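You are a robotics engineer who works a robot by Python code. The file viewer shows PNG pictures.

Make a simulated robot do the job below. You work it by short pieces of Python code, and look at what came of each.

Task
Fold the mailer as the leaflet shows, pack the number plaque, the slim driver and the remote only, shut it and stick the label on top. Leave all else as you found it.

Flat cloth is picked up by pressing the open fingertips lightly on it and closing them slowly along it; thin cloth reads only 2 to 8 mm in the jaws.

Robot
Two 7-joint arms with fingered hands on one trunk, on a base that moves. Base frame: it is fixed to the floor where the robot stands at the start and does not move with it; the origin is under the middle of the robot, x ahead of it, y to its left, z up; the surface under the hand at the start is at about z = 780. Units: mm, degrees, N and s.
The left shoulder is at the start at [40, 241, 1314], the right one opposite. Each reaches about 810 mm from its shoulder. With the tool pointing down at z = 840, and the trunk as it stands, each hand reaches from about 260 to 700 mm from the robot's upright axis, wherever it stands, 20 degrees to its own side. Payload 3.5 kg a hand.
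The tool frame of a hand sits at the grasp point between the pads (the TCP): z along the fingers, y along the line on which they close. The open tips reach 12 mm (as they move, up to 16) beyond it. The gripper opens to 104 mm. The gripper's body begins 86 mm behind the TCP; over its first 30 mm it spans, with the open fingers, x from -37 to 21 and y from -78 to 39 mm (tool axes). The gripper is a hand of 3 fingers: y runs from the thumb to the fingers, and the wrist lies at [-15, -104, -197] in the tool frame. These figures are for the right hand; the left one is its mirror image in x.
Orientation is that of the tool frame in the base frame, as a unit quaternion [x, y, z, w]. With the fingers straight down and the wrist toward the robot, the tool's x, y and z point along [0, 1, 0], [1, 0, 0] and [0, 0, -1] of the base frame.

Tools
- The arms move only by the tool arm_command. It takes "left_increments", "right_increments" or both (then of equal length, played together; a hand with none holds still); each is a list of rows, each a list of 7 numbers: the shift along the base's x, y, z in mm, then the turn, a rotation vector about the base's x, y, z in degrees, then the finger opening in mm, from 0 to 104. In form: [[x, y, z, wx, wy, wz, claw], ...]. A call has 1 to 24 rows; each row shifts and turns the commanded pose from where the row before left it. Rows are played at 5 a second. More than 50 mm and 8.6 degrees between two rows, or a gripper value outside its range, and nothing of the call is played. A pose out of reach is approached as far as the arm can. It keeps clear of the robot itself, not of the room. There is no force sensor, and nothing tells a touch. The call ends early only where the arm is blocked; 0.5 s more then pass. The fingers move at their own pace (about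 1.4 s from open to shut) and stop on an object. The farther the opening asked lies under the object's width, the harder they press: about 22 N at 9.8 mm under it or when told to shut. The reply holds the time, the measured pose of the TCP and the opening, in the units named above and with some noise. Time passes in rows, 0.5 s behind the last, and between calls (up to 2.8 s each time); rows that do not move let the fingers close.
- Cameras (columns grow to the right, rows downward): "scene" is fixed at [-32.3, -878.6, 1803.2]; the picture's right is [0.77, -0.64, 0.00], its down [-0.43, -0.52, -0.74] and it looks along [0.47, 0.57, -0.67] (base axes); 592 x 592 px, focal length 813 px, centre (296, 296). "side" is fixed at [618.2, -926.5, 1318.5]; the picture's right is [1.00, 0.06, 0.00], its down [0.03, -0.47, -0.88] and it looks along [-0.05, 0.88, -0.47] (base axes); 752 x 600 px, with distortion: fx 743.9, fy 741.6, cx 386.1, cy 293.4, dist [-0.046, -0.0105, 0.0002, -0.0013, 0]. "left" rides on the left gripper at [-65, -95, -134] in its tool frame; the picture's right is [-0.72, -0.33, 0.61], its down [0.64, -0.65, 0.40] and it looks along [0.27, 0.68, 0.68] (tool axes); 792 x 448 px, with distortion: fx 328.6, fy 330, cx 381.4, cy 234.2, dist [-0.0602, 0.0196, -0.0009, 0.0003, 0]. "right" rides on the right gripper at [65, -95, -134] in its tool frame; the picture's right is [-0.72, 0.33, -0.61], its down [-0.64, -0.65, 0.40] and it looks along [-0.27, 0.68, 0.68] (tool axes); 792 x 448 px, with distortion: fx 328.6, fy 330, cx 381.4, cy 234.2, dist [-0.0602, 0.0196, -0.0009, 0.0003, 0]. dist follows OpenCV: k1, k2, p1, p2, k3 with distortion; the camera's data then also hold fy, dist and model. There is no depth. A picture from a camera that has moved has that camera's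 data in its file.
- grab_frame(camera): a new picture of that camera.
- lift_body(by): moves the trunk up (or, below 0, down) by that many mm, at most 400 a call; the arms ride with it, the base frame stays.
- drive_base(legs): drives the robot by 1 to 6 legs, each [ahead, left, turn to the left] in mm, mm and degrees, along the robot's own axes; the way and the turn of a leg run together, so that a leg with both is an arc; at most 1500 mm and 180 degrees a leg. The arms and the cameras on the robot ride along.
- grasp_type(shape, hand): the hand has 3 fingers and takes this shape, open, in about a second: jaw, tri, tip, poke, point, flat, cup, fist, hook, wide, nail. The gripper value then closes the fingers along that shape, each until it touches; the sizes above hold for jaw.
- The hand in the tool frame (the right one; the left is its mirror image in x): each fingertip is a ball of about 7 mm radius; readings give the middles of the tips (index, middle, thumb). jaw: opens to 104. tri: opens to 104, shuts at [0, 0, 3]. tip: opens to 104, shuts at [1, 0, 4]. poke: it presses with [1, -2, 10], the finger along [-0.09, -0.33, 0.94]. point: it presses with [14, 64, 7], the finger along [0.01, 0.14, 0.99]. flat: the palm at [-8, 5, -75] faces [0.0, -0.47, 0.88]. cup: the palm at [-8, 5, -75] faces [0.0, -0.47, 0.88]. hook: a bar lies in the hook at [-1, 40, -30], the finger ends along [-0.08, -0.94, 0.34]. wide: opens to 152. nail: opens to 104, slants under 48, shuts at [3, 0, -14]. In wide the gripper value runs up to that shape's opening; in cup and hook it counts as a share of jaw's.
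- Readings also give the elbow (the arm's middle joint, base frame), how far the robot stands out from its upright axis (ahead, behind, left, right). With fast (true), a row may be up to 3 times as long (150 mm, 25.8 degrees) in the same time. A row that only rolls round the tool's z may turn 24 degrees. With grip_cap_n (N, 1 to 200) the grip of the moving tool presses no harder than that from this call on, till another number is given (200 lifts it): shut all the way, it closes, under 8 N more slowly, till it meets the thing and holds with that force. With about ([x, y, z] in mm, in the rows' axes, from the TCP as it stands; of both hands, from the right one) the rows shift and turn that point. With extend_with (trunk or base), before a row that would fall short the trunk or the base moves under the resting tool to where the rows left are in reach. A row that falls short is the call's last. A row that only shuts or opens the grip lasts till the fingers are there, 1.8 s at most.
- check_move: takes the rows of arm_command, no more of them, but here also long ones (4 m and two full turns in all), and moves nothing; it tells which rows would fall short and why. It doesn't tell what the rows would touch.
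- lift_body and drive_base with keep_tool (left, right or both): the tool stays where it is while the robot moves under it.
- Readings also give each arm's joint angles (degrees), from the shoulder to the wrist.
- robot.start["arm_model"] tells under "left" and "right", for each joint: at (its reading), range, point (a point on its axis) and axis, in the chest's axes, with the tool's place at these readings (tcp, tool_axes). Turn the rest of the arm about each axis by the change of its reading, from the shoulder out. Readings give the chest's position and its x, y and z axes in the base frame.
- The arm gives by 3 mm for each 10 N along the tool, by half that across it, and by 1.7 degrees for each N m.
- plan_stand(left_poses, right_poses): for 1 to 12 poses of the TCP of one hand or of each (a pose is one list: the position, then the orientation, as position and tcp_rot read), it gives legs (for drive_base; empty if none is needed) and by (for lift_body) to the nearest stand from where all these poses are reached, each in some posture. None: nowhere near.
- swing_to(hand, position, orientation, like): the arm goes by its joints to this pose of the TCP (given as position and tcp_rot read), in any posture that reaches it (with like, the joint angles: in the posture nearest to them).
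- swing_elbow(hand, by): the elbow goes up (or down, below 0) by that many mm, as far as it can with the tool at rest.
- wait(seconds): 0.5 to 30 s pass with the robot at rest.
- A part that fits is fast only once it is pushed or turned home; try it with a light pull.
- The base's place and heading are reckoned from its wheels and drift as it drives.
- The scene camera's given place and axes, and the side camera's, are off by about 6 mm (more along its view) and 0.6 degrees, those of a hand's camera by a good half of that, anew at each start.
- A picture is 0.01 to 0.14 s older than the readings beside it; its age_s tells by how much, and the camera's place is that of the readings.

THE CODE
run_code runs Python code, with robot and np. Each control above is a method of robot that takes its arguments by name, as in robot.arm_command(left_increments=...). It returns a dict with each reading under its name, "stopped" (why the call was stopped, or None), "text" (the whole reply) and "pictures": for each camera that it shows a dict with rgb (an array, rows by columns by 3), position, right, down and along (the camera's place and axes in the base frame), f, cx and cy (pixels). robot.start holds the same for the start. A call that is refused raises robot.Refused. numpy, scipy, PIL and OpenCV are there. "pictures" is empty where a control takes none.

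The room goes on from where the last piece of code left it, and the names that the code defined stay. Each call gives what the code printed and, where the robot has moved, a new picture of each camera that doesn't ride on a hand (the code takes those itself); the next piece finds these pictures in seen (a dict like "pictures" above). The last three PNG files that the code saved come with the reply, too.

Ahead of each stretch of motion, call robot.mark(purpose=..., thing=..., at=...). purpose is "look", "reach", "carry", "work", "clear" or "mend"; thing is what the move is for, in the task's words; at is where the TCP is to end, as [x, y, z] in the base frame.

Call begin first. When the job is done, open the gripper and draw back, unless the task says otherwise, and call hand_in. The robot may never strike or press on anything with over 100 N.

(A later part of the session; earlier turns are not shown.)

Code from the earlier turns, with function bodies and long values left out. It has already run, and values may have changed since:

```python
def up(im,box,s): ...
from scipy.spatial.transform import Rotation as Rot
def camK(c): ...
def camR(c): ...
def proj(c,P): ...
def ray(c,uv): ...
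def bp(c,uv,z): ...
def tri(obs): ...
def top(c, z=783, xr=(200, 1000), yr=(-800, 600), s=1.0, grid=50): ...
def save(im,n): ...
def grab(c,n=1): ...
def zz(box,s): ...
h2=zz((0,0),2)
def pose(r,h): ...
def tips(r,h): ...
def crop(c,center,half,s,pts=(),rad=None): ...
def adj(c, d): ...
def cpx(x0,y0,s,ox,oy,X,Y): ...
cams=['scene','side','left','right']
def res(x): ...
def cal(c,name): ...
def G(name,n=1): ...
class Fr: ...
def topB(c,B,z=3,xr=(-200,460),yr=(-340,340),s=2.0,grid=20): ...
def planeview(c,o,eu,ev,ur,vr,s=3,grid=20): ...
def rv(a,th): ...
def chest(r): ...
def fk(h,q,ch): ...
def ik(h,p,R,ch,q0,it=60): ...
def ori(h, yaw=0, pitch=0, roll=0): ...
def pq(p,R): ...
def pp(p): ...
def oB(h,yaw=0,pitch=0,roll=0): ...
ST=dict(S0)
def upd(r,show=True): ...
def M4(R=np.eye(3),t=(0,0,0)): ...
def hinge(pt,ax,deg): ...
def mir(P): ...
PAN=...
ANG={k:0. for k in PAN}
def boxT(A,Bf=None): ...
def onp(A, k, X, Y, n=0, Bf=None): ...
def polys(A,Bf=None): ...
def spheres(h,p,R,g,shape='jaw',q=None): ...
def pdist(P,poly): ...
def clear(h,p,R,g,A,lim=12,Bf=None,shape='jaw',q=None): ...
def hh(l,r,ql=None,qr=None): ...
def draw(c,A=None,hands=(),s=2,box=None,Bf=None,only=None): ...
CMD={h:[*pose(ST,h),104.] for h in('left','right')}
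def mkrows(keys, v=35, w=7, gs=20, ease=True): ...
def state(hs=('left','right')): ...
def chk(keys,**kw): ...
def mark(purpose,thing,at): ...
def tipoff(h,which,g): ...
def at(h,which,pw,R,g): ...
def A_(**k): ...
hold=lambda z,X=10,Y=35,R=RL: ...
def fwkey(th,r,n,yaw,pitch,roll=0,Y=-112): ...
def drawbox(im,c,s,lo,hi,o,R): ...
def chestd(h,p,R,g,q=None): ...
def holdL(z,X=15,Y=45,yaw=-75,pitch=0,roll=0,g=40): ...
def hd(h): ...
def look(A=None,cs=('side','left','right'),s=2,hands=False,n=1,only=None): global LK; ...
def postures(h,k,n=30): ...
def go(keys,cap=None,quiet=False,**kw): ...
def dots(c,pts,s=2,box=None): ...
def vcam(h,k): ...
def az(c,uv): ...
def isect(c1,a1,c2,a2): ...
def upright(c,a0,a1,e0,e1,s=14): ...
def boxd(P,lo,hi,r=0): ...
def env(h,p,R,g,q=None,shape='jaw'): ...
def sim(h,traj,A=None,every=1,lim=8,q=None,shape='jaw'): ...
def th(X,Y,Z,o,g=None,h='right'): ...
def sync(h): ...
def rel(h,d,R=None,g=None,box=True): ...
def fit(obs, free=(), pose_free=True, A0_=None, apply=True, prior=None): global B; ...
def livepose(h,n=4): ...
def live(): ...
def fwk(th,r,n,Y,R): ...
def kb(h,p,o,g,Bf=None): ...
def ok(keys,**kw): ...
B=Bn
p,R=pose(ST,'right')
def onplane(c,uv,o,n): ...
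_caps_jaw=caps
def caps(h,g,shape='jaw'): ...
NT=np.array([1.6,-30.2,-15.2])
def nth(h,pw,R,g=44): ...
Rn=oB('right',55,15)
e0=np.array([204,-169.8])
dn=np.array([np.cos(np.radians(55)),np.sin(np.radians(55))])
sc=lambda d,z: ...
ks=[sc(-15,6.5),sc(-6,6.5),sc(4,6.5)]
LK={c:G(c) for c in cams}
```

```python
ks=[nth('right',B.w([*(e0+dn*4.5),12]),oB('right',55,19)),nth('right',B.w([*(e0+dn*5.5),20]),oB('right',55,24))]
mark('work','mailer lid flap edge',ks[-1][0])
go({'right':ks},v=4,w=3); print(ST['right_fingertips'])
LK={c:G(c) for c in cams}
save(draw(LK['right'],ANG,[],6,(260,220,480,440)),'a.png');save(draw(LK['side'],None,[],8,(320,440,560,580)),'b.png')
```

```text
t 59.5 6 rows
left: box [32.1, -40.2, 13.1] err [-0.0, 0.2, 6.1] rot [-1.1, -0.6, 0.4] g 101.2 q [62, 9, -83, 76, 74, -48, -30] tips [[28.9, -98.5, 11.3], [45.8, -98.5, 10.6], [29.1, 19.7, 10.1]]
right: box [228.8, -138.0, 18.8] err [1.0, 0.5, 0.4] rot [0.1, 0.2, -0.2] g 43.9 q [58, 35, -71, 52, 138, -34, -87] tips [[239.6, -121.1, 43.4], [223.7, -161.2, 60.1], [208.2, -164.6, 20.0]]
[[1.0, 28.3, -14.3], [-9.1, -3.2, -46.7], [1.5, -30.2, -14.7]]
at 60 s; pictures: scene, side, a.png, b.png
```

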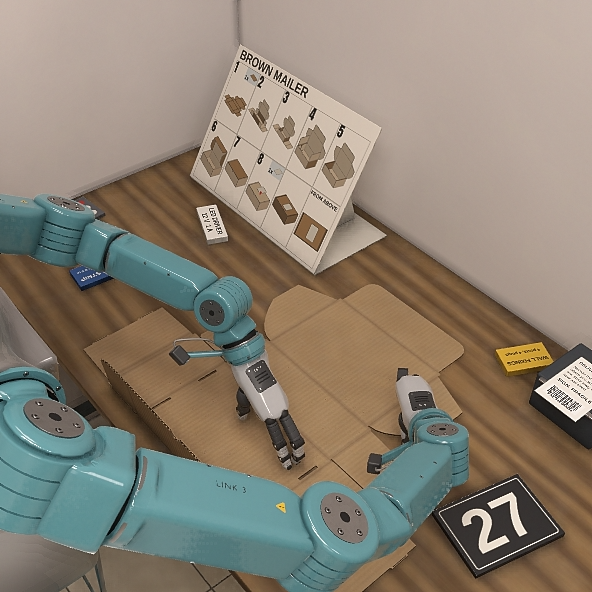

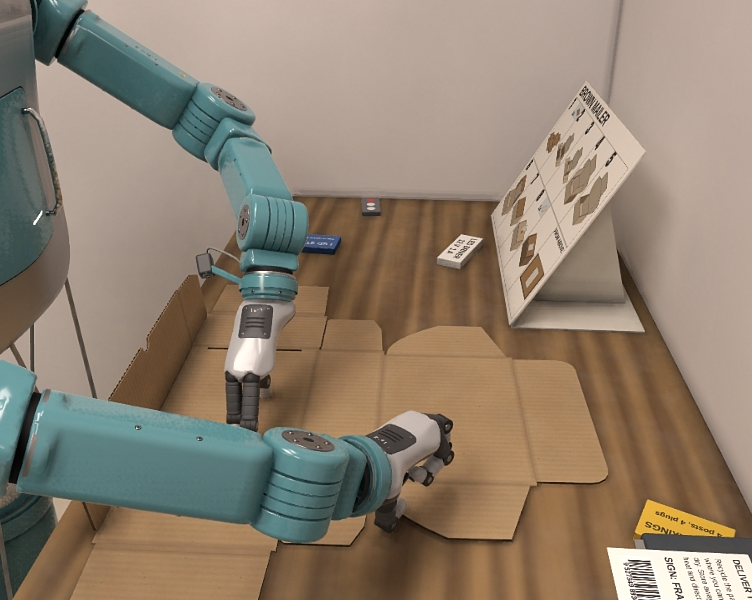

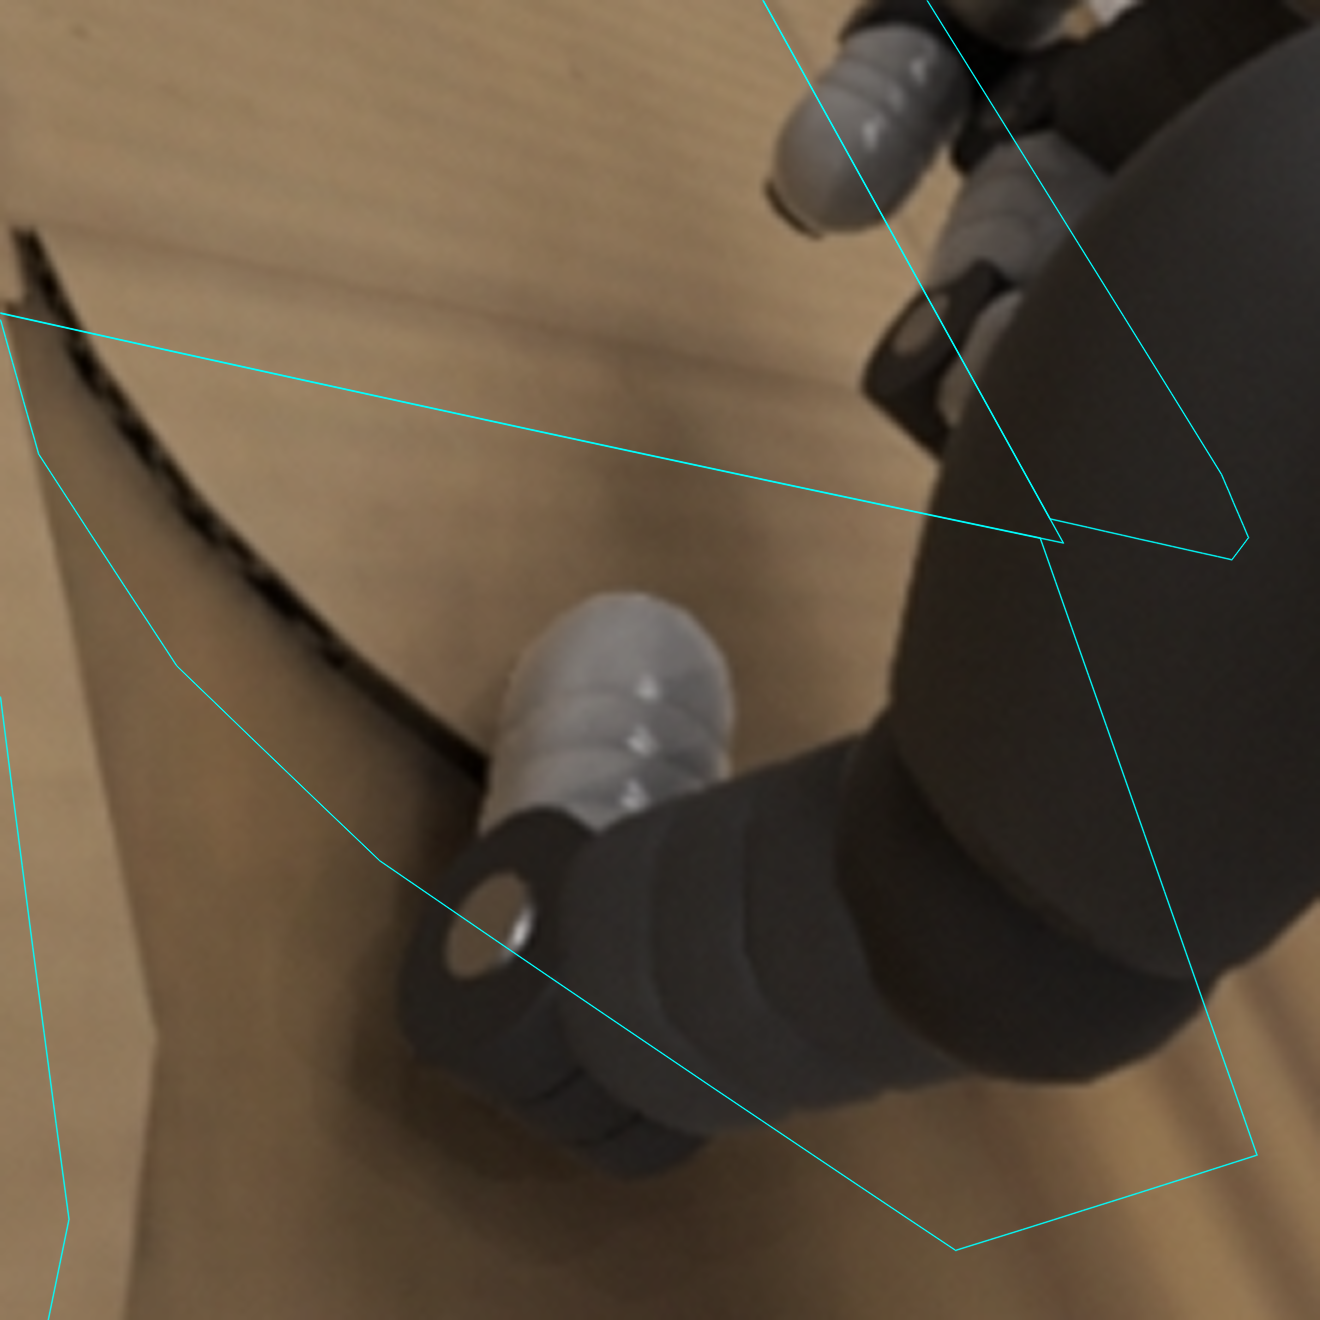

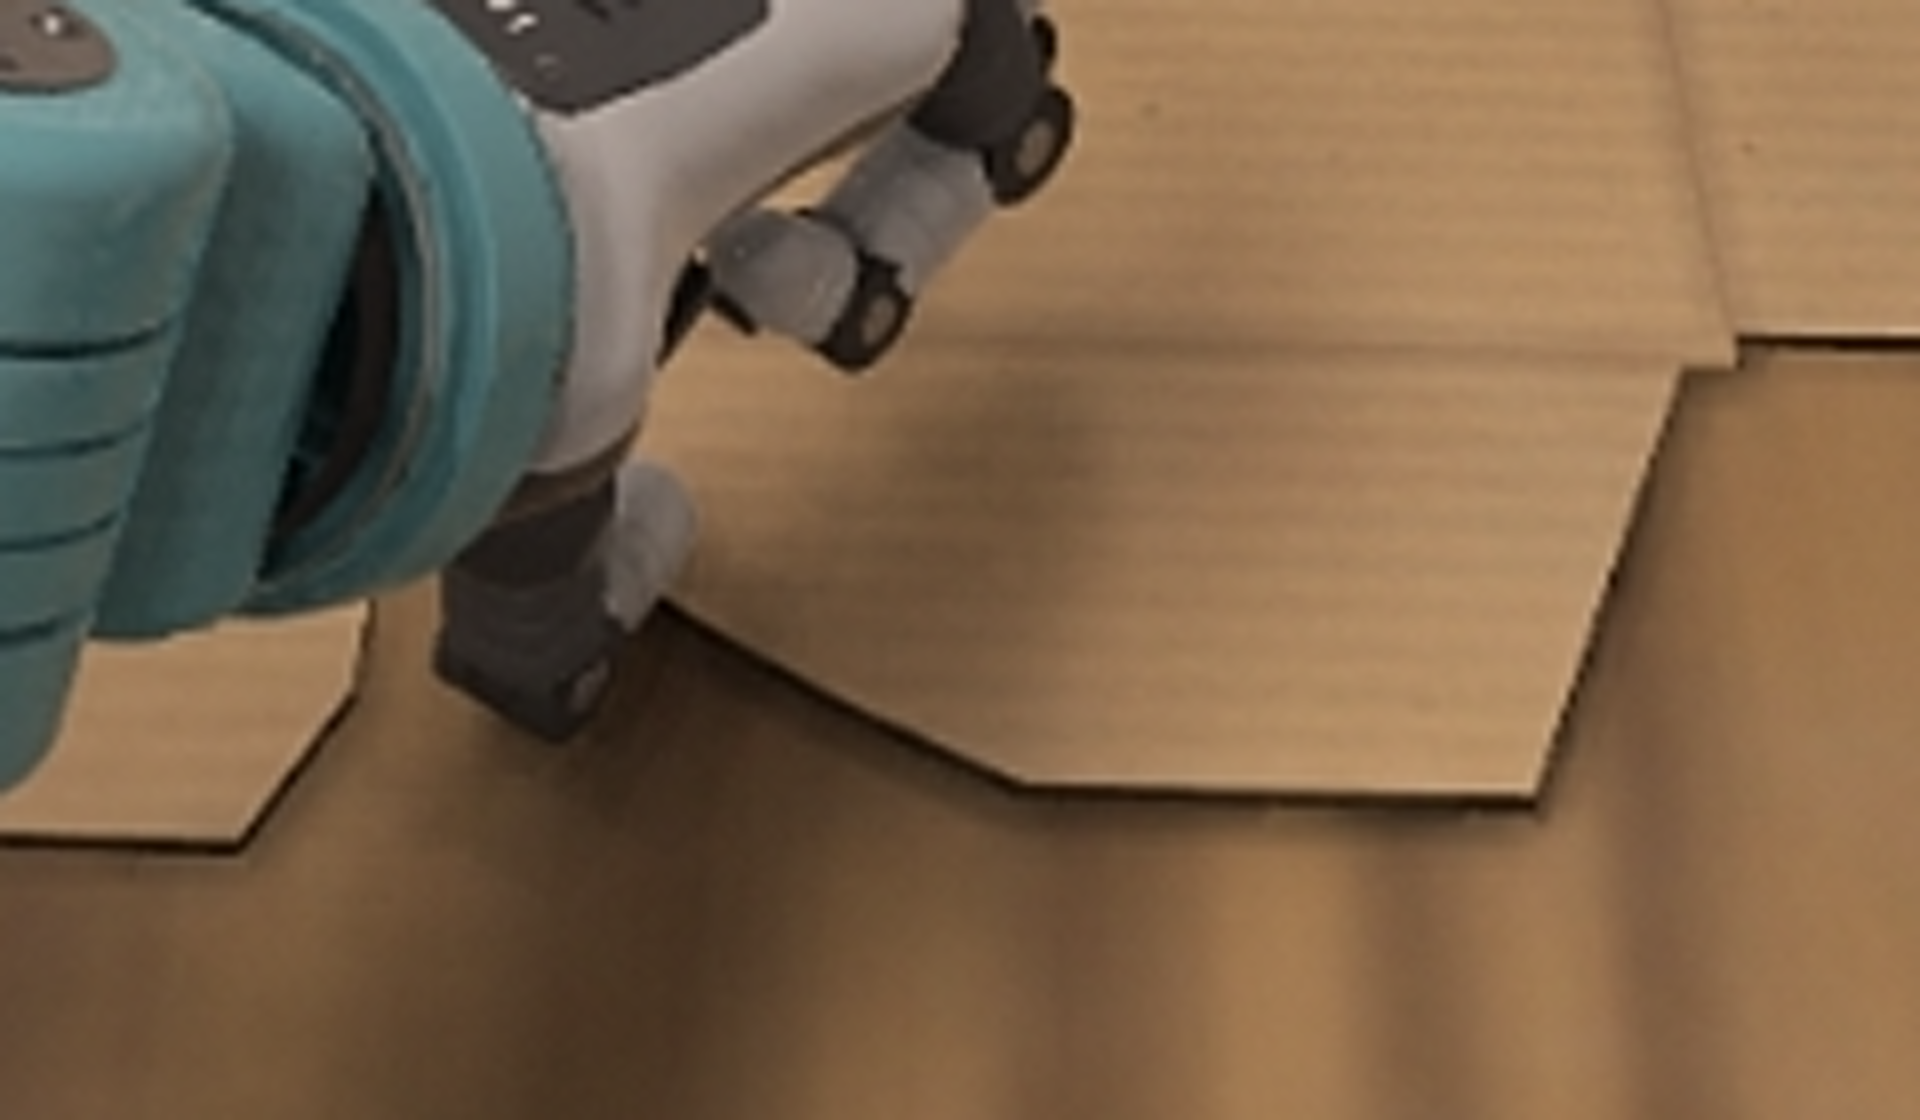

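```python
LK={c:G(c,3) for c in cams}
s8=zz((320,440),8); r6=zz((260,220),6)
fit([('side','dr',309.5,-202,1.5,s8(1536,794)),('side','dr',250,-202,1.5,s8(1022,783)),('side','ebr',157,-212.5,1.5,s8(240,843)),('side','ebr',169,-188,1.5,s8(356,686)),('side','lid',344.5,-123,1.5,s8(1736,364)),
('side','dl',309.5,202,1.5,(482,327.5)),('side','dl',250,202,1.5,(439.5,326)),('side','il',81,314.5,1.5,(328,287)),('right','ebr',169,-188,1.5,r6(156,1040))],['dr'])
save(draw(LK['side'],ANG),'a.png');save(draw(LK['scene'],ANG),'b.png')
out=[]
for yaw in (0,-12,-168,-180):
  for pitch in (-30,-15,0,15):
    for roll in ((-50,-30,-10) if yaw>-90 else (10,30,50)):
        R=oB('left',yaw,pitch,roll); q=ST['left_joint angles']; good=True; info=[]
        for H in (0,100):
            k=(B.w([-88,-30,71+H]),R,30)
            for t in np.linspace(.2,1,5) if H==0 else [1]:
                Ri=(Rot.from_rotvec(Rot.from_matrix(R@CMD['left'][1].T).as_rotvec()*t)).as_matrix()@CMD['left'][1]
                q,e=ik('left',k[0],Ri,chest(ST),q,it=30)
            en=env('left',*k,q=q); info.append((np.round(q).astype(int).tolist(),en))
            if e>1 or en.get('chest',(99,))[0]<10: good=False
        if good: print(yaw,pitch,roll,info,clear('left',B.w([-88,-30,71]),R,30,ANG,lim=4))
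```

```text
pose [395.8, -216.1, 1.0] {'dr': 2.2} res [1.1, 0.5, 0.6, 0.7, 0.4, 1.2, 0.4, 1.9, 1.1]
0 -30 -50 [([30, 25, -61, 113, 46, -52, 67], {}), ([39, 25, -58, 126, 49, -66, 80], {})] {'fw:thumb': -8.2}
0 -30 -30 [([46, 19, -73, 114, 41, -74, 84], {}), ([62, 18, -72, 123, 54, -82, 96], {})] {'fw:thumb': -4.8}
0 -30 -10 [([66, 7, -88, 106, 51, -87, 98], {}), ([86, 7, -89, 112, 70, -86, 107], {})] {'fw:thumb': -2.7}
0 -15 -30 [([32, 16, -69, 122, 14, -81, 85], {'chest': (19, 'forearm')}), ([49, 13, -69, 132, 28, -96, 97], {'chest': (18, 'wrist')})] {'fw:thumb': 0.1}
0 -15 -10 [([55, 6, -86, 114, 27, -99, 99], {'chest': (28, 'wrist')}), ([83, 3, -90, 121, 53, -98, 116], {'chest': (16, 'wrist')})] {'fw:thumb': 0.7}
-12 -30 -50 [([39, 25, -66, 106, 64, -52, 51], {}), ([48, 25, -62, 118, 66, -62, 66], {})] {'fw:thumb': -10.0}
-12 -30 -30 [([51, 18, -75, 109, 52, -70, 71], {}), ([66, 18, -74, 118, 63, -77, 82], {})] {'fw:thumb': -7.0}
-12 -30 -10 [([68, 7, -89, 104, 55, -83, 85], {}), ([86, 7, -89, 110, 73, -84, 93], {})] {'fw:thumb': -3.5}
-12 -15 -50 [([25, 25, -60, 117, 37, -49, 62], {}), ([34, 24, -56, 130, 40, -66, 74], {})] {'fw:thumb': -7.0}
-12 -15 -30 [([38, 19, -71, 119, 26, -74, 76], {}), ([55, 17, -70, 129, 39, -86, 88], {})] {'fw:thumb': -2.7}
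-12 -15 -10 [([57, 8, -87, 114, 31, -92, 89], {'chest': (40, 'wrist')}), ([82, 6, -88, 121, 53, -93, 102], {'chest': (27, 'wrist')})] {'fw:thumb': -0.5}
-168 -30 10 [([75, 1, -97, 104, 68, -77, -63], {}), ([89, 0, -91, 110, 83, -79, -58], {})] {'fw:middle': 0.2}
-168 -30 30 [([64, 15, -93, 117, 50, -65, -66], {}), ([76, 13, -85, 125, 63, -72, -59], {'chest': (37, 'wrist')})] {'fw:index': 3.1, 'fw:middle': -1.0}
-168 -30 50 [([53, 27, -91, 122, 36, -43, -72], {}), ([61, 26, -82, 134, 46, -57, -66], {'chest': (29, 'wrist')})] {'fw:thumb': -1.1, 'fw:index': 1.8, 'fw:middle': -2.0}
-168 -15 10 [([72, 4, -91, 96, 84, -75, -79], {}), ([85, 3, -86, 102, 96, -79, -73], {})] {'fw:middle': 3.0}
-168 -15 30 [([63, 17, -87, 109, 74, -61, -87], {}), ([73, 16, -80, 117, 83, -68, -78], {})] {'fw:middle': 2.1}
-168 -15 50 [([57, 28, -88, 113, 76, -39, -105], {}), ([64, 28, -80, 124, 78, -49, -91], {})] {'fw:thumb': 3.7, 'fw:middle': 1.5}
-168 0 10 [([68, 3, -85, 83, 98, -80, -95], {}), ([79, 4, -81, 91, 108, -84, -85], {})] {}
-168 0 30 [([59, 15, -79, 96, 94, -70, -108], {}), ([68, 15, -74, 105, 100, -74, -96], {})] {'fw:middle': 3.9}
-168 0 50 [([47, 23, -71, 100, 97, -61, -130], {}), ([55, 23, -66, 112, 98, -66, -113], {})] {'fw:middle': 3.7}
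-168 15 10 [([64, -1, -80, 67, 109, -90, -108], {}), ([74, 2, -77, 78, 117, -91, -96], {})] {}
-168 15 30 [([56, 9, -73, 79, 106, -84, -122], {}), ([65, 10, -69, 90, 113, -85, -108], {})] {}
-168 15 50 [([45, 13, -63, 83, 106, -82, -141], {}), ([52, 15, -59, 96, 110, -82, -125], {})] {}
-180 -30 10 [([75, 1, -97, 103, 71, -77, -76], {}), ([90, 0, -91, 109, 86, -79, -71], {})] {'fw:index': 3.8, 'fw:middle': 3.4}
-180 -30 30 [([65, 16, -92, 115, 60, -63, -83], {}), ([77, 15, -84, 122, 72, -70, -76], {})] {'fw:index': 3.8, 'fw:middle': 2.8}
-180 -30 50 [([58, 28, -93, 118, 59, -38, -96], {}), ([66, 28, -83, 129, 65, -50, -86], {})] {'fw:thumb': 1.7, 'fw:index': 3.7, 'fw:middle': 2.1}
-180 -15 10 [([73, 2, -92, 93, 88, -78, -92], {}), ([86, 2, -87, 99, 100, -82, -85], {})] {}
-180 -15 30 [([64, 15, -85, 104, 83, -66, -104], {}), ([74, 15, -79, 111, 92, -72, -94], {})] {}
-180 -15 50 [([53, 25, -80, 106, 90, -53, -126], {}), ([61, 25, -73, 117, 92, -60, -111], {})] {}
-180 0 10 [([70, -1, -88, 77, 102, -86, -106], {}), ([82, 0, -84, 85, 112, -89, -97], {})] {}
-180 0 30 [([61, 10, -79, 88, 99, -78, -120], {}), ([71, 11, -75, 97, 107, -81, -108], {})] {}
-180 0 50 [([48, 17, -68, 91, 101, -75, -140], {}), ([56, 18, -63, 102, 105, -78, -125], {})] {}
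-180 15 10 [([68, -8, -85, 57, 111, -98, -119], {}), ([78, -4, -82, 69, 121, -99, -107], {})] {}
-180 15 30 [([61, 2, -76, 68, 110, -92, -132], {}), ([69, 5, -73, 80, 118, -93, -119], {})] {}
-180 15 50 [([51, 7, -66, 71, 109, -92, -150], {}), ([58, 10, -63, 85, 116, -92, -135], {})] {'fw:index': 3.1}
at 60 s; pictures: a.png, b.png
```

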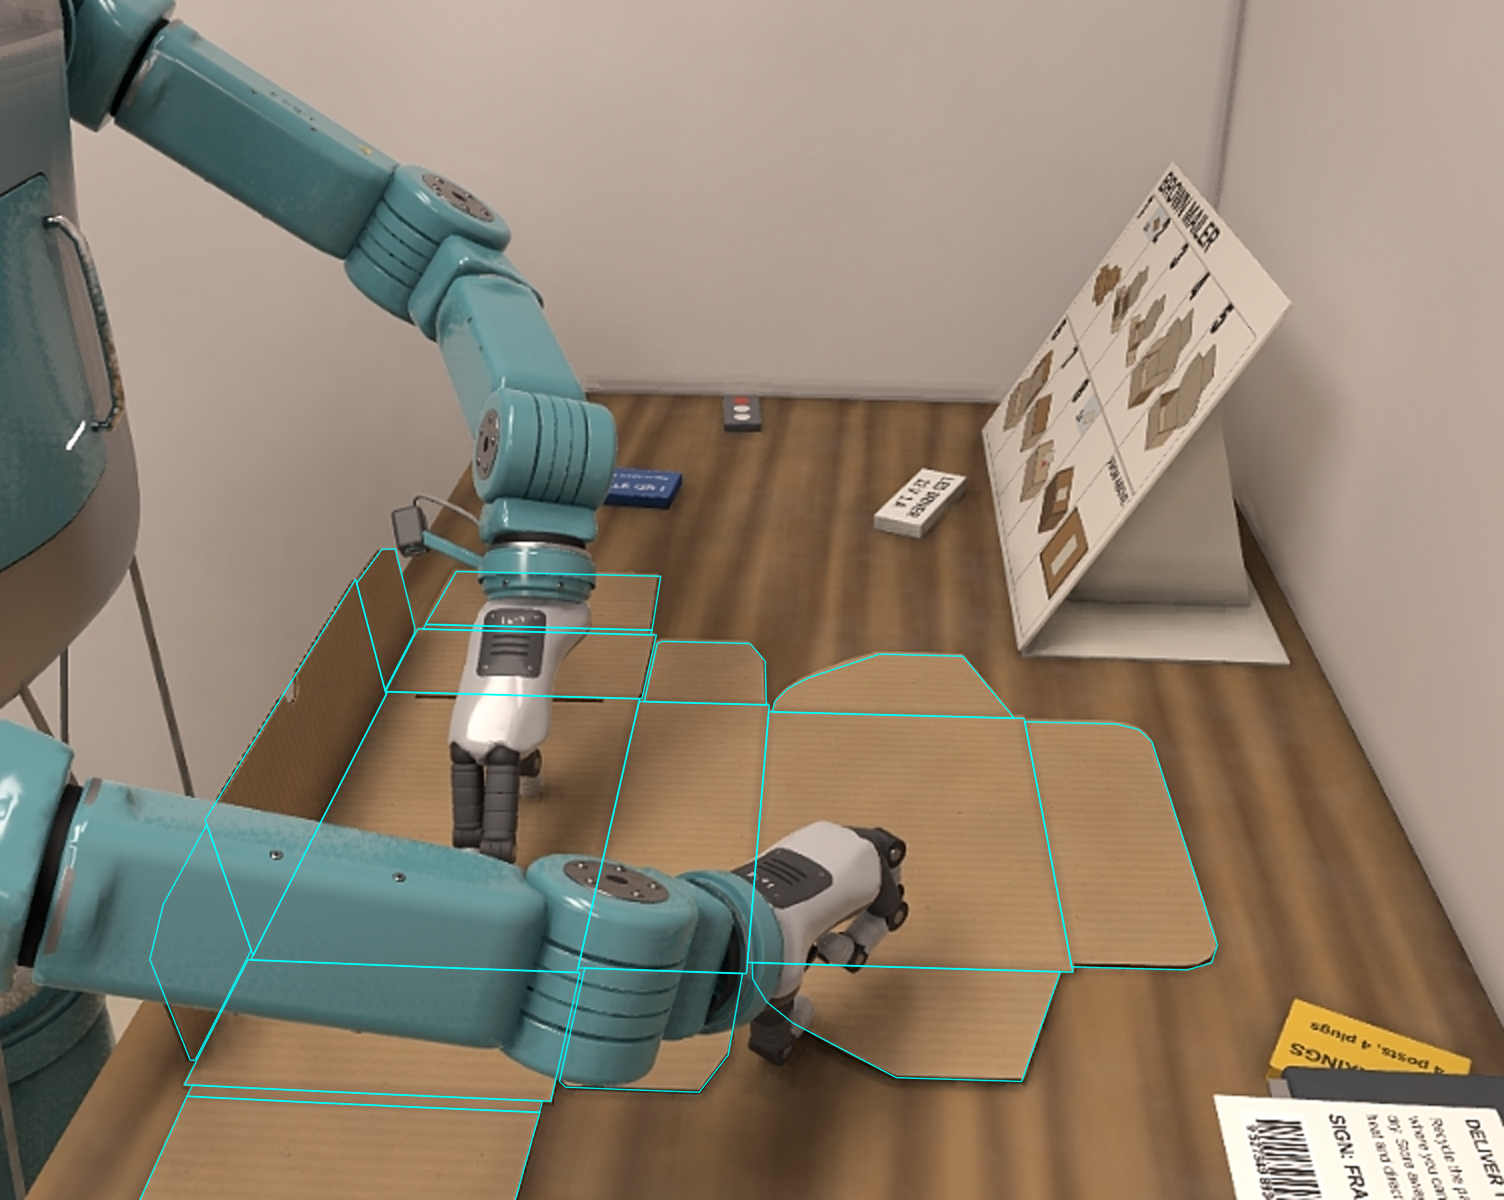

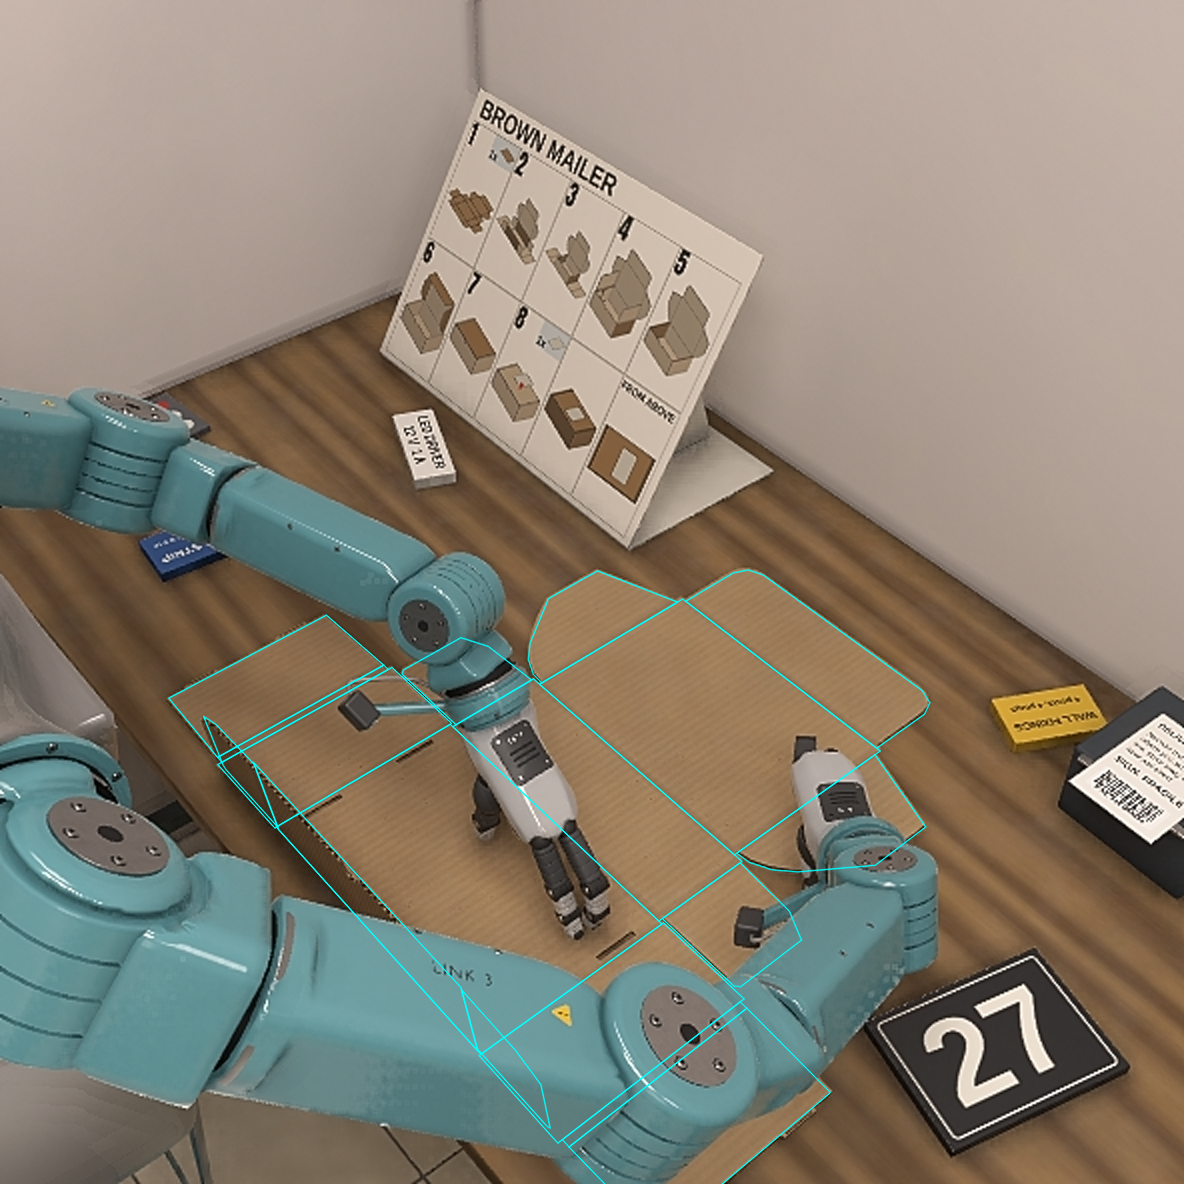

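```python
def boxT(A,Bf=None):
    Bf=Bf or B; T={}
    for k,(par,pt,ax,poly) in PAN.items():
        if par is None: T[k]=M4(Bf.R,Bf.o)@M4(t=(0,0,A.get('dz',0)))@hinge((86.5,0,1.5),(0,1,0),A.get('base',0))@hinge((0,0,1.5),(1,0,0),A.get('rx',0))
        else: T[k]=T[par]@hinge((*pt,1.5),ax,A.get(k,0))
    return T
ANG.update(dz=0,rx=0,fw=84)
sind=lambda a:np.sin(np.radians(a)); cosd=lambda a:np.cos(np.radians(a))
def tilted(al): return A_(base=al,bw=7,lid=6,tuck=3,dz=88*sind(al-7)+170*sind(al-13)+80*sind(al-16))
At=tilted(19.5); print(pp(B.l(onp(At,'dr',204,-170))),pp(B.l(onp(At,'fw',-157.5,-30))),pp(B.l(onp(ANG,'fw',-157.5,-30))))
for yaw,pitch,roll in[(55,28,0),(65,28,0),(65,28,8),(72,28,8),(72,32,8)]:
    R=oB('right',yaw,pitch,roll)
    for tp in[(196,-186),(214,-156)]:
        k=nth('right',B.w([*tp,10.5]),R); q,e=ik('right',k[0],k[1],chest(ST),ST['right_joint angles'])
        print(yaw,pitch,roll,tp,np.round(q),round(e),clear('right',*k,At,shape='nail',q=q,lim=15))
```

```text
[201.9, -170.0, 24.1] [-60.0, -30.0, 171.5] [-93.9, -30.0, 72.1]
55 28 0 (196, -186) [ 45.  23. -25.  43. 103. -54. -89.] 0 {'ebr:thumb': 6.3, 'dr:thumb': 11.3, 'dr:index': 7.8, 'dr:middle': 8.3, 'table:thumb': 1.7}
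55 28 0 (214, -156) [ 50.  18. -27.  37. 102. -53. -91.] 0 {'lid:index': 10.7, 'ebr:thumb': 13.2, 'dr:thumb': -3.2, 'dr:index': 12.5, 'dr:middle': 11.4, 'table:thumb': 1.7}
65 28 0 (196, -186) [  59.   17.  -23.   15.  102.  -69. -107.] 0 {'lid:index': 14.8, 'ebr:thumb': 11.9, 'dr:thumb': 11.3, 'dr:index': 7.1, 'dr:middle': 8.2, 'table:thumb': 1.7}
65 28 0 (214, -156) [  58.   14.  -25.   19.  102.  -65. -104.] 9 {'lid:index': 9.8, 'dr:thumb': -3.7, 'dr:index': 14.0, 'dr:middle': 11.3, 'table:thumb': 1.7}
65 28 8 (196, -186) [ 57.  19. -31.  22. 108. -69. -96.] 15 {'dr:thumb': 11.3, 'dr:index': 7.1, 'dr:middle': 6.8, 'table:thumb': 1.7}
65 28 8 (214, -156) [ 59.  17. -41.  22. 117. -64. -96.] 22 {'lid:index': 9.8, 'dr:thumb': -4.0, 'dr:index': 13.2, 'dr:middle': 9.9, 'table:thumb': 1.7}
72 28 8 (196, -186) [ 58.  21. -41.  25. 116. -70. -97.] 25 {'lid:index': 13.4, 'dr:thumb': 11.3, 'dr:index': 6.5, 'dr:middle': 6.7, 'table:thumb': 1.7}
72 28 8 (214, -156) [ 60.  19. -49.  23. 122. -68. -97.] 34 {'lid:index': 9.2, 'dr:thumb': -4.9, 'dr:index': 14.3, 'dr:middle': 9.9, 'table:thumb': 1.7}
72 32 8 (196, -186) [  56.   22.  -38.   25.  117.  -71. -100.] 27 {'dr:thumb': 11.3, 'dr:index': 10.0, 'dr:middle': 7.7, 'table:thumb': 0.2}
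72 32 8 (214, -156) [  59.   19.  -46.   23.  124.  -69. -100.] 37 {'lid:index': 12.7, 'dr:thumb': -3.4, 'dr:middle': 10.9, 'table:thumb': 0.2}
at 60 s; pictures: none, as the robot has not moved
```

```python
def RYb(a): return B.R@rv(np.array([0,-1.,0]),np.radians(a))@B.R.T
def bwA(th): f=min(1,th/30); return A_(bw=th,lid=12*f,dr=12*f)
def hook(th,rot,yaw=55,pitch=28,X=214,Y=-156): return nth('right',onp(bwA(th),'dr',X,Y,-10),RYb(rot)@oB('right',yaw,pitch,0))
q=[50,18,-27,37,102,-53,-91]
for th_,rot,yaw,pitch in[(8,0,55,28),(20,14,57,28),(35,28,60,28),(50,38,63,28),(62,46,66,28),(72,52,68,28)]:
    k=hook(th_,rot,yaw,pitch); q,e=ik('right',k[0],k[1],chest(ST),q)
    print(th_,np.round(q),round(e),clear('right',*k,bwA(th_),shape='nail',q=q,lim=12),hh(holdL(3,30,-25,-90,0,0,104),k),env('right',*k,q=q))
```

```text
8 [ 48.  16. -17.  38.  92. -56. -89.] 0 {'lid:index': 3.2, 'dr:thumb': -5.0, 'dr:index': 5.6, 'dr:middle': 7.0, 'table:thumb': 4.7} (114.8, 'middle', 'cam') {}
20 [ 37.  17.  -9.  58.  91. -56. -94.] 0 {'lid:index': 4.7, 'dr:thumb': -4.2, 'dr:index': 7.2, 'dr:middle': 6.4} (113.0, 'middle', 'cam') {}
35 [  28.   17.   -3.   73.   93.  -57. -104.] 0 {'lid:index': 4.8, 'dr:thumb': -3.6, 'dr:index': 8.0, 'dr:middle': 4.8} (114.9, 'palm', 'palm') {}
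50 [  22.   16.    2.   82.   95.  -60. -111.] 0 {'lid:index': 2.8, 'dr:thumb': -4.2, 'dr:index': 7.2, 'dr:middle': 2.8} (101.3, 'palm', 'palm') {'stub': (22, 'elbow')}
62 [  17.   15.    5.   89.   97.  -62. -119.] 0 {'lid:index': 1.6, 'dr:thumb': -4.5, 'dr:index': 7.3, 'dr:middle': 1.3} (85.1, 'palm', 'index') {'stub': (-3, 'elbow')}
72 [  12.   14.    7.   94.   99.  -64. -125.] 0 {'lid:index': 0.3, 'lid:middle': 11.3, 'dr:thumb': -5.2, 'dr:index': 7.1, 'dr:middle': -0.4} (73.3, 'palm', 'index') {'stub': (-24, 'elbow')}
at 60 s; pictures: none, as the robot has not moved
```

```python
Rw=oB('right',55,28)
print(pp(B.l(tips(ST,'right')[2])))
Rk=[nth('right',B.w([203,-176,19]),oB('right',54,25)),nth('right',B.w([196,-187,15]),Rw),nth('right',B.w([195,-188,13]),Rw),nth('right',B.w([195,-188,12.5]),Rw)]
Lk=[kb('left',[25,-38,45],(-96,0,0),95),kb('left',[-25,-32,112],(-140,-3,10),65),kb('left',[-93,-32,118],(-178,-6,20),42),kb('left',[-94,-32,73],(-180,-6,20),38)]
rows,tr=mkrows({'right':Rk,'left':Lk},v=[25,35,30,18],w=7.5)
sim('left',tr['left'],ANG,lim=12); print([hh(a,b)[0] for a,b in zip(tr['left'],tr['right'])])
if ok({'right':Rk,'left':Lk},v=[25,35,30,18],w=7.5):
    mark('reach','mailer front wall',Lk[-1][0])
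    go({'right':Rk,'left':Lk},v=[25,35,30,18],w=7.5)
    look(ANG,cs=('side','left'),only=['fw','base'])
```

```text
[201.4, -175.2, 20.0]
1 [30.2, -40.0, 21.5] [62, 9, -82, 77, 74, -52, -32] 0 {} {'base:thumb': 8.2, 'base:index': 8.2, 'base:middle': 7.2, 'table:thumb': 11.2, 'table:index': 11.2, 'table:middle': 10.2}
2 [25.8, -38.2, 42.5] [63, 9, -80, 79, 76, -55, -33] 0 {} {}
3 [20.4, -37.0, 57.1] [64, 10, -78, 81, 78, -59, -37] 0 {} {}
4 [14.3, -35.8, 70.7] [65, 10, -78, 82, 81, -62, -42] 0 {} {}
5 [7.4, -34.6, 83.2] [66, 9, -77, 84, 83, -64, -47] 0 {} {}
6 [-0.1, -33.7, 94.0] [68, 9, -77, 85, 85, -67, -53] 0 {} {}
7 [-8.1, -32.9, 102.7] [69, 9, -77, 86, 87, -69, -59] 0 {} {}
8 [-16.6, -32.3, 108.9] [70, 9, -78, 87, 89, -71, -65] 0 {} {}
9 [-25.6, -32.0, 112.1] [71, 8, -79, 88, 91, -73, -69] 0 {} {}
10 [-37.3, -31.9, 113.8] [71, 8, -80, 90, 92, -74, -75] 0 {} {}
11 [-52.0, -31.9, 115.3] [71, 8, -81, 92, 94, -75, -81] 0 {} {}
12 [-67.4, -31.9, 116.5] [71, 8, -82, 94, 95, -76, -87] 0 {} {'fw:index': 10.4}
13 [-80.9, -31.9, 117.4] [72, 8, -83, 95, 96, -77, -93] 0 {} {}
14 [-90.2, -32.0, 117.9] [72, 8, -84, 96, 97, -77, -97] 0 {} {}
15 [-93.1, -32.0, 117.5] [72, 8, -84, 96, 98, -78, -99] 0 {} {}
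16 [-93.6, -32.0, 106.4] [71, 7, -85, 95, 98, -77, -101] 0 {} {}
17 [-93.9, -32.0, 86.2] [70, 7, -86, 93, 96, -77, -104] 0 {} {}
18 [-94.0, -32.0, 73.0] [68, 7, -87, 92, 95, -76, -105] 0 {} {}
[109.3, 113.4, 120.2, 130.8, 143.7, 157.0, 171.0, 183.2, 193.6, 205.4, 219.1, 224.5, 227.8, 231.0, 232.2, 231.4, 230.9, 231.4]
t 63.6 18 rows
left: box [-94.8, -29.3, 72.2] err [-0.8, 2.7, -0.8] rot [-0.3, 0.3, 0.1] g 38.6 q [68, 8, -87, 92, 95, -76, -106] tips [[-120.4, -26.7, 64.1], [-120.3, -42.1, 70.2], [-67.4, -29.7, 72.5]]
right: box [215.5, -162.1, 14.3] err [-0.2, -0.9, 1.0] rot [-0.2, 0.1, 0.2] g 44.0 q [55, 33, -64, 44, 142, -43, -98] tips [[225.1, -146.4, 40.2], [208.9, -187.5, 54.1], [195.1, -188.8, 13.2]]
at 64 s; pictures: scene, side, a.png, b.png
```

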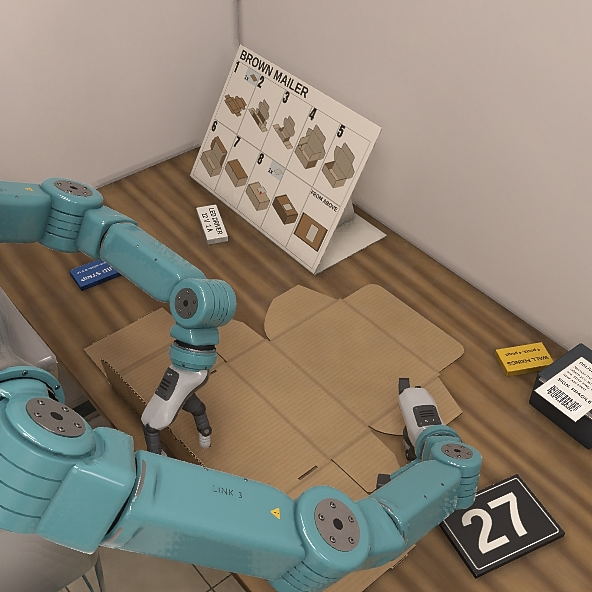

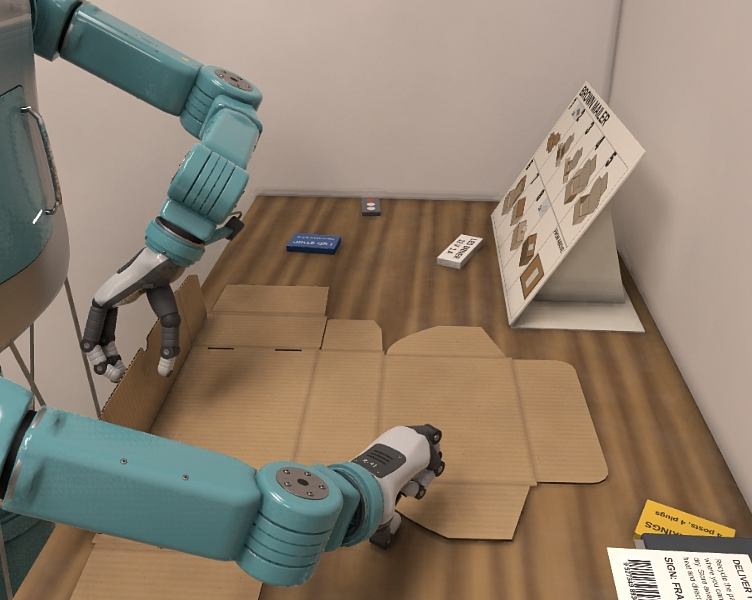

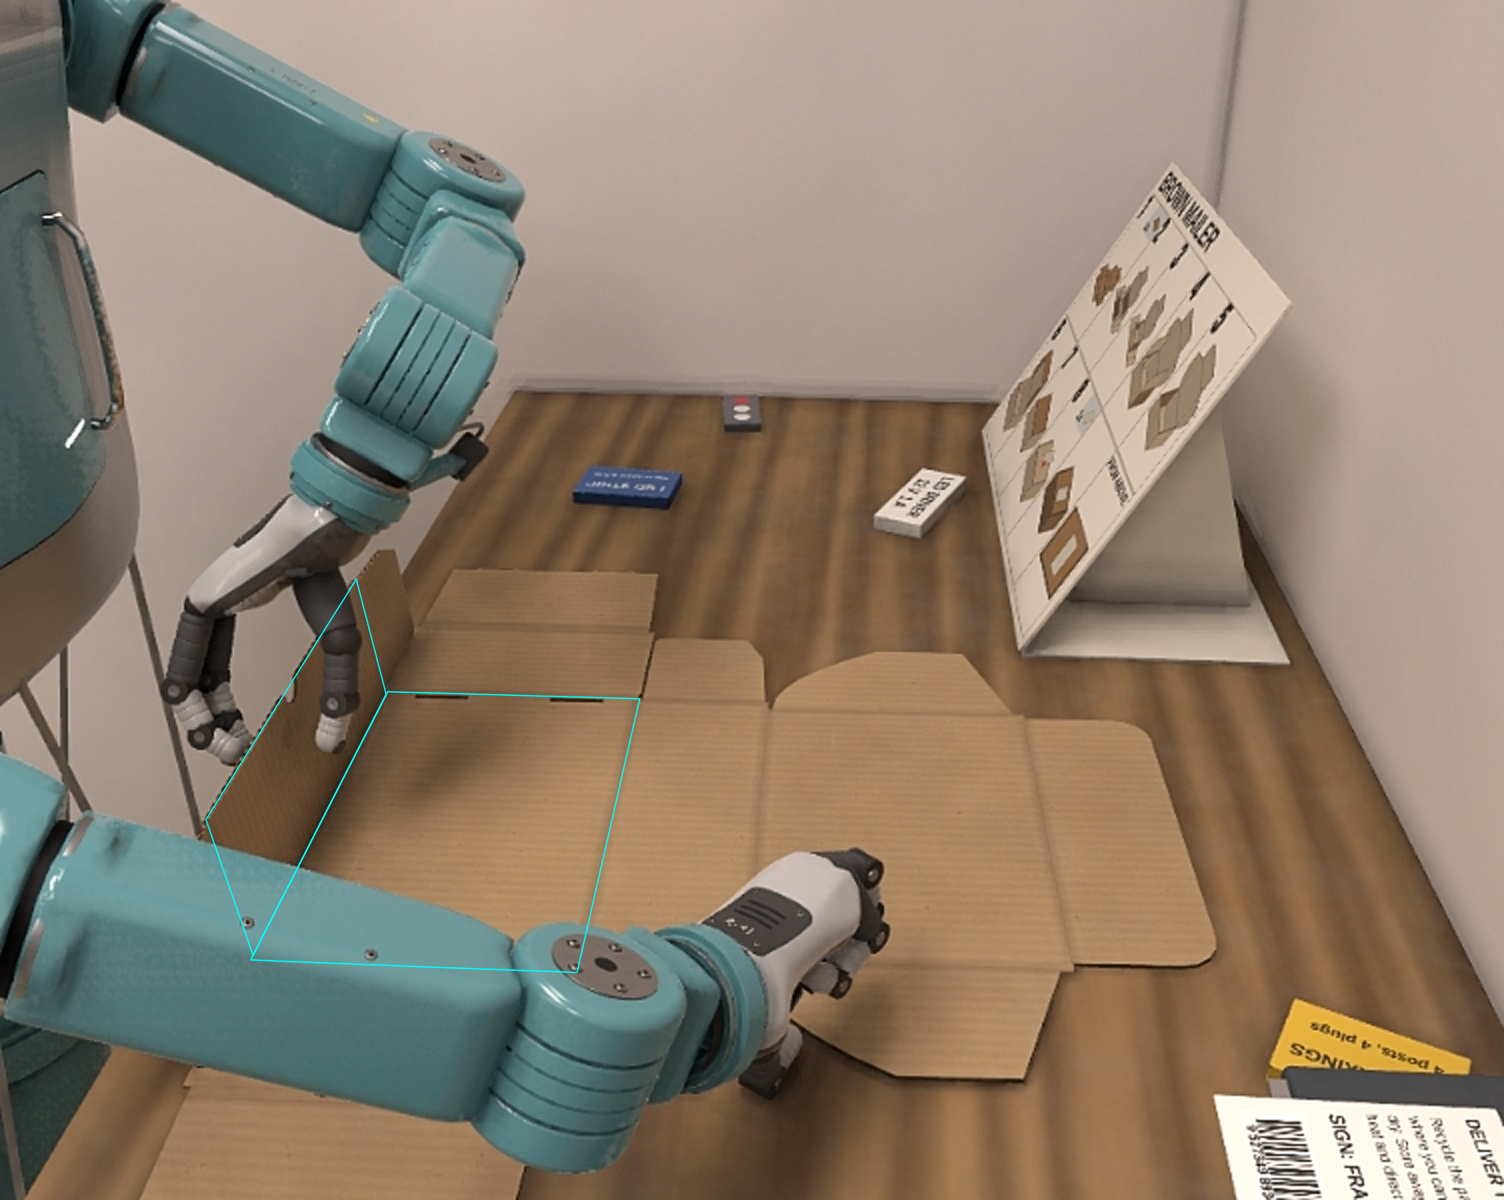

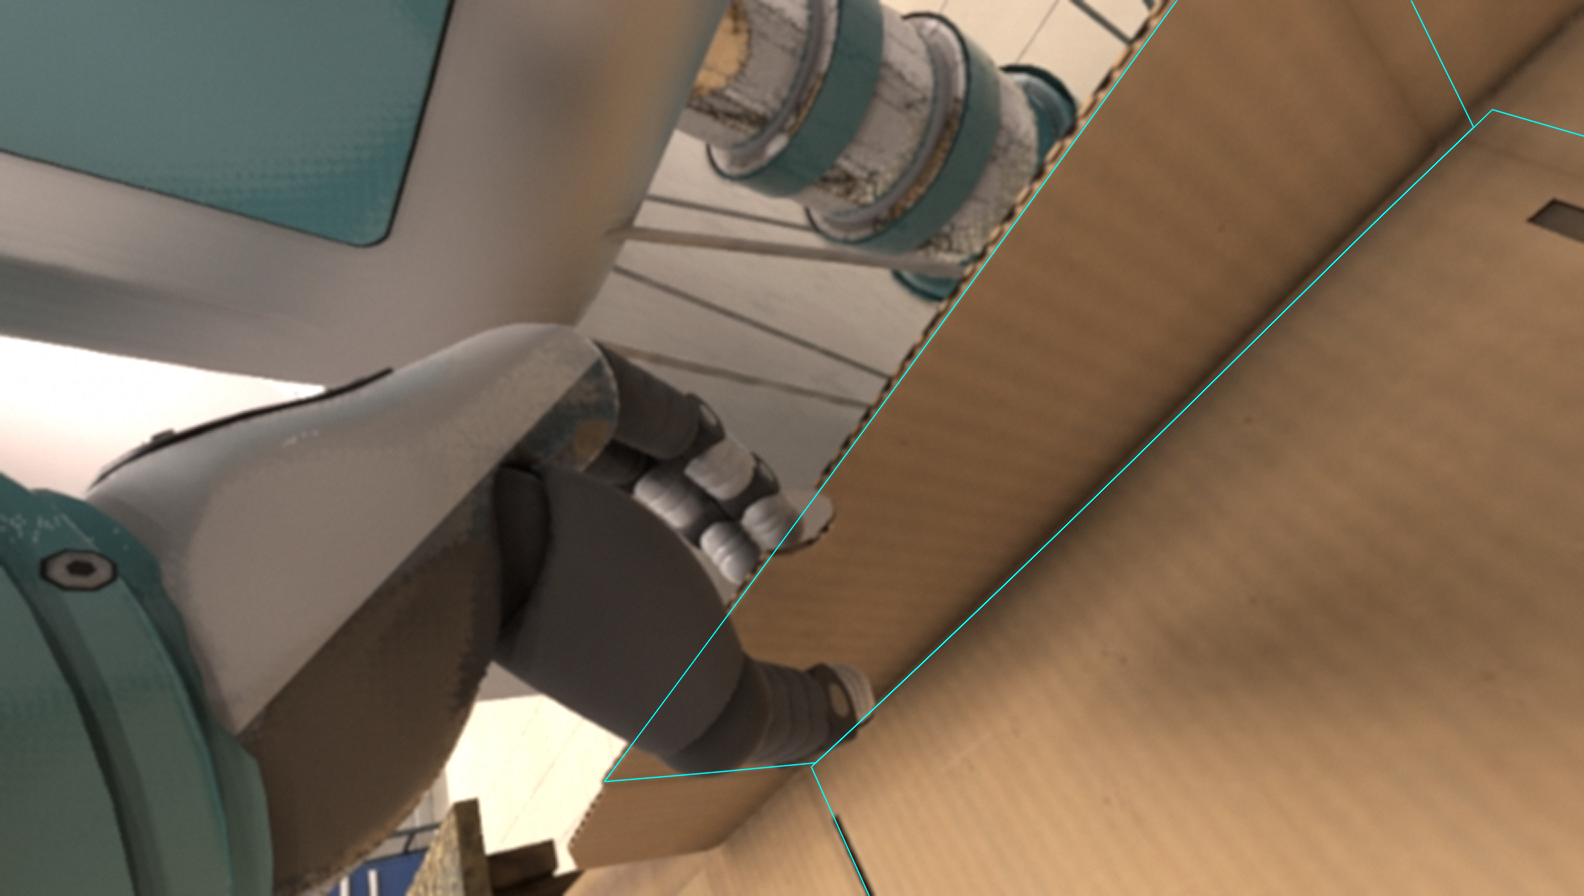

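```python
Lp=tuple(CMD['left'])
mark('work','mailer front wall',Lp[0]+[28,0,85])
r=upd(robot.arm_command(left_increments=[[0,0,0,0,0,0,0]])); CMD['left'][2]=0; print(ST['left_gripper_width'])
def liftL(H): f=H/100; return (Lp[0]+B.R@[34*f**1.2,0,H],oB('left',-180,-6,20) if H==0 else RYb(-19.5*f)@Lp[1],0)
print(pp(B.R.T@liftL(85)[1][:,2]))
go({'left':[liftL(20),liftL(50),liftL(85)]},v=16)
look(tilted(17.5),cs=('side','right'))
```

```text
0.0
[-0.2, -0.3, -0.9]
t 67.6 7 rows
left: box [-65.6, -31.6, 159.1] err [0.4, 0.4, 1.1] rot [-0.3, 0.0, 0.4] g 0.0 q [73, 3, -76, 76, 115, -92, -109] tips [[-70.7, -26.5, 153.7], [-69.9, -42.5, 161.0], [-58.1, -30.5, 155.2]]
right: box [215.5, -162.2, 14.3] err [-0.2, -1.0, 1.0] rot [-0.2, -0.0, 0.0] g 44.3 q [55, 33, -64, 44, 142, -43, -98] tips [[225.1, -146.6, 40.2], [208.8, -187.6, 54.1], [195.0, -188.8, 13.2]]
at 68 s; pictures: scene, side, a.png, b.png
```

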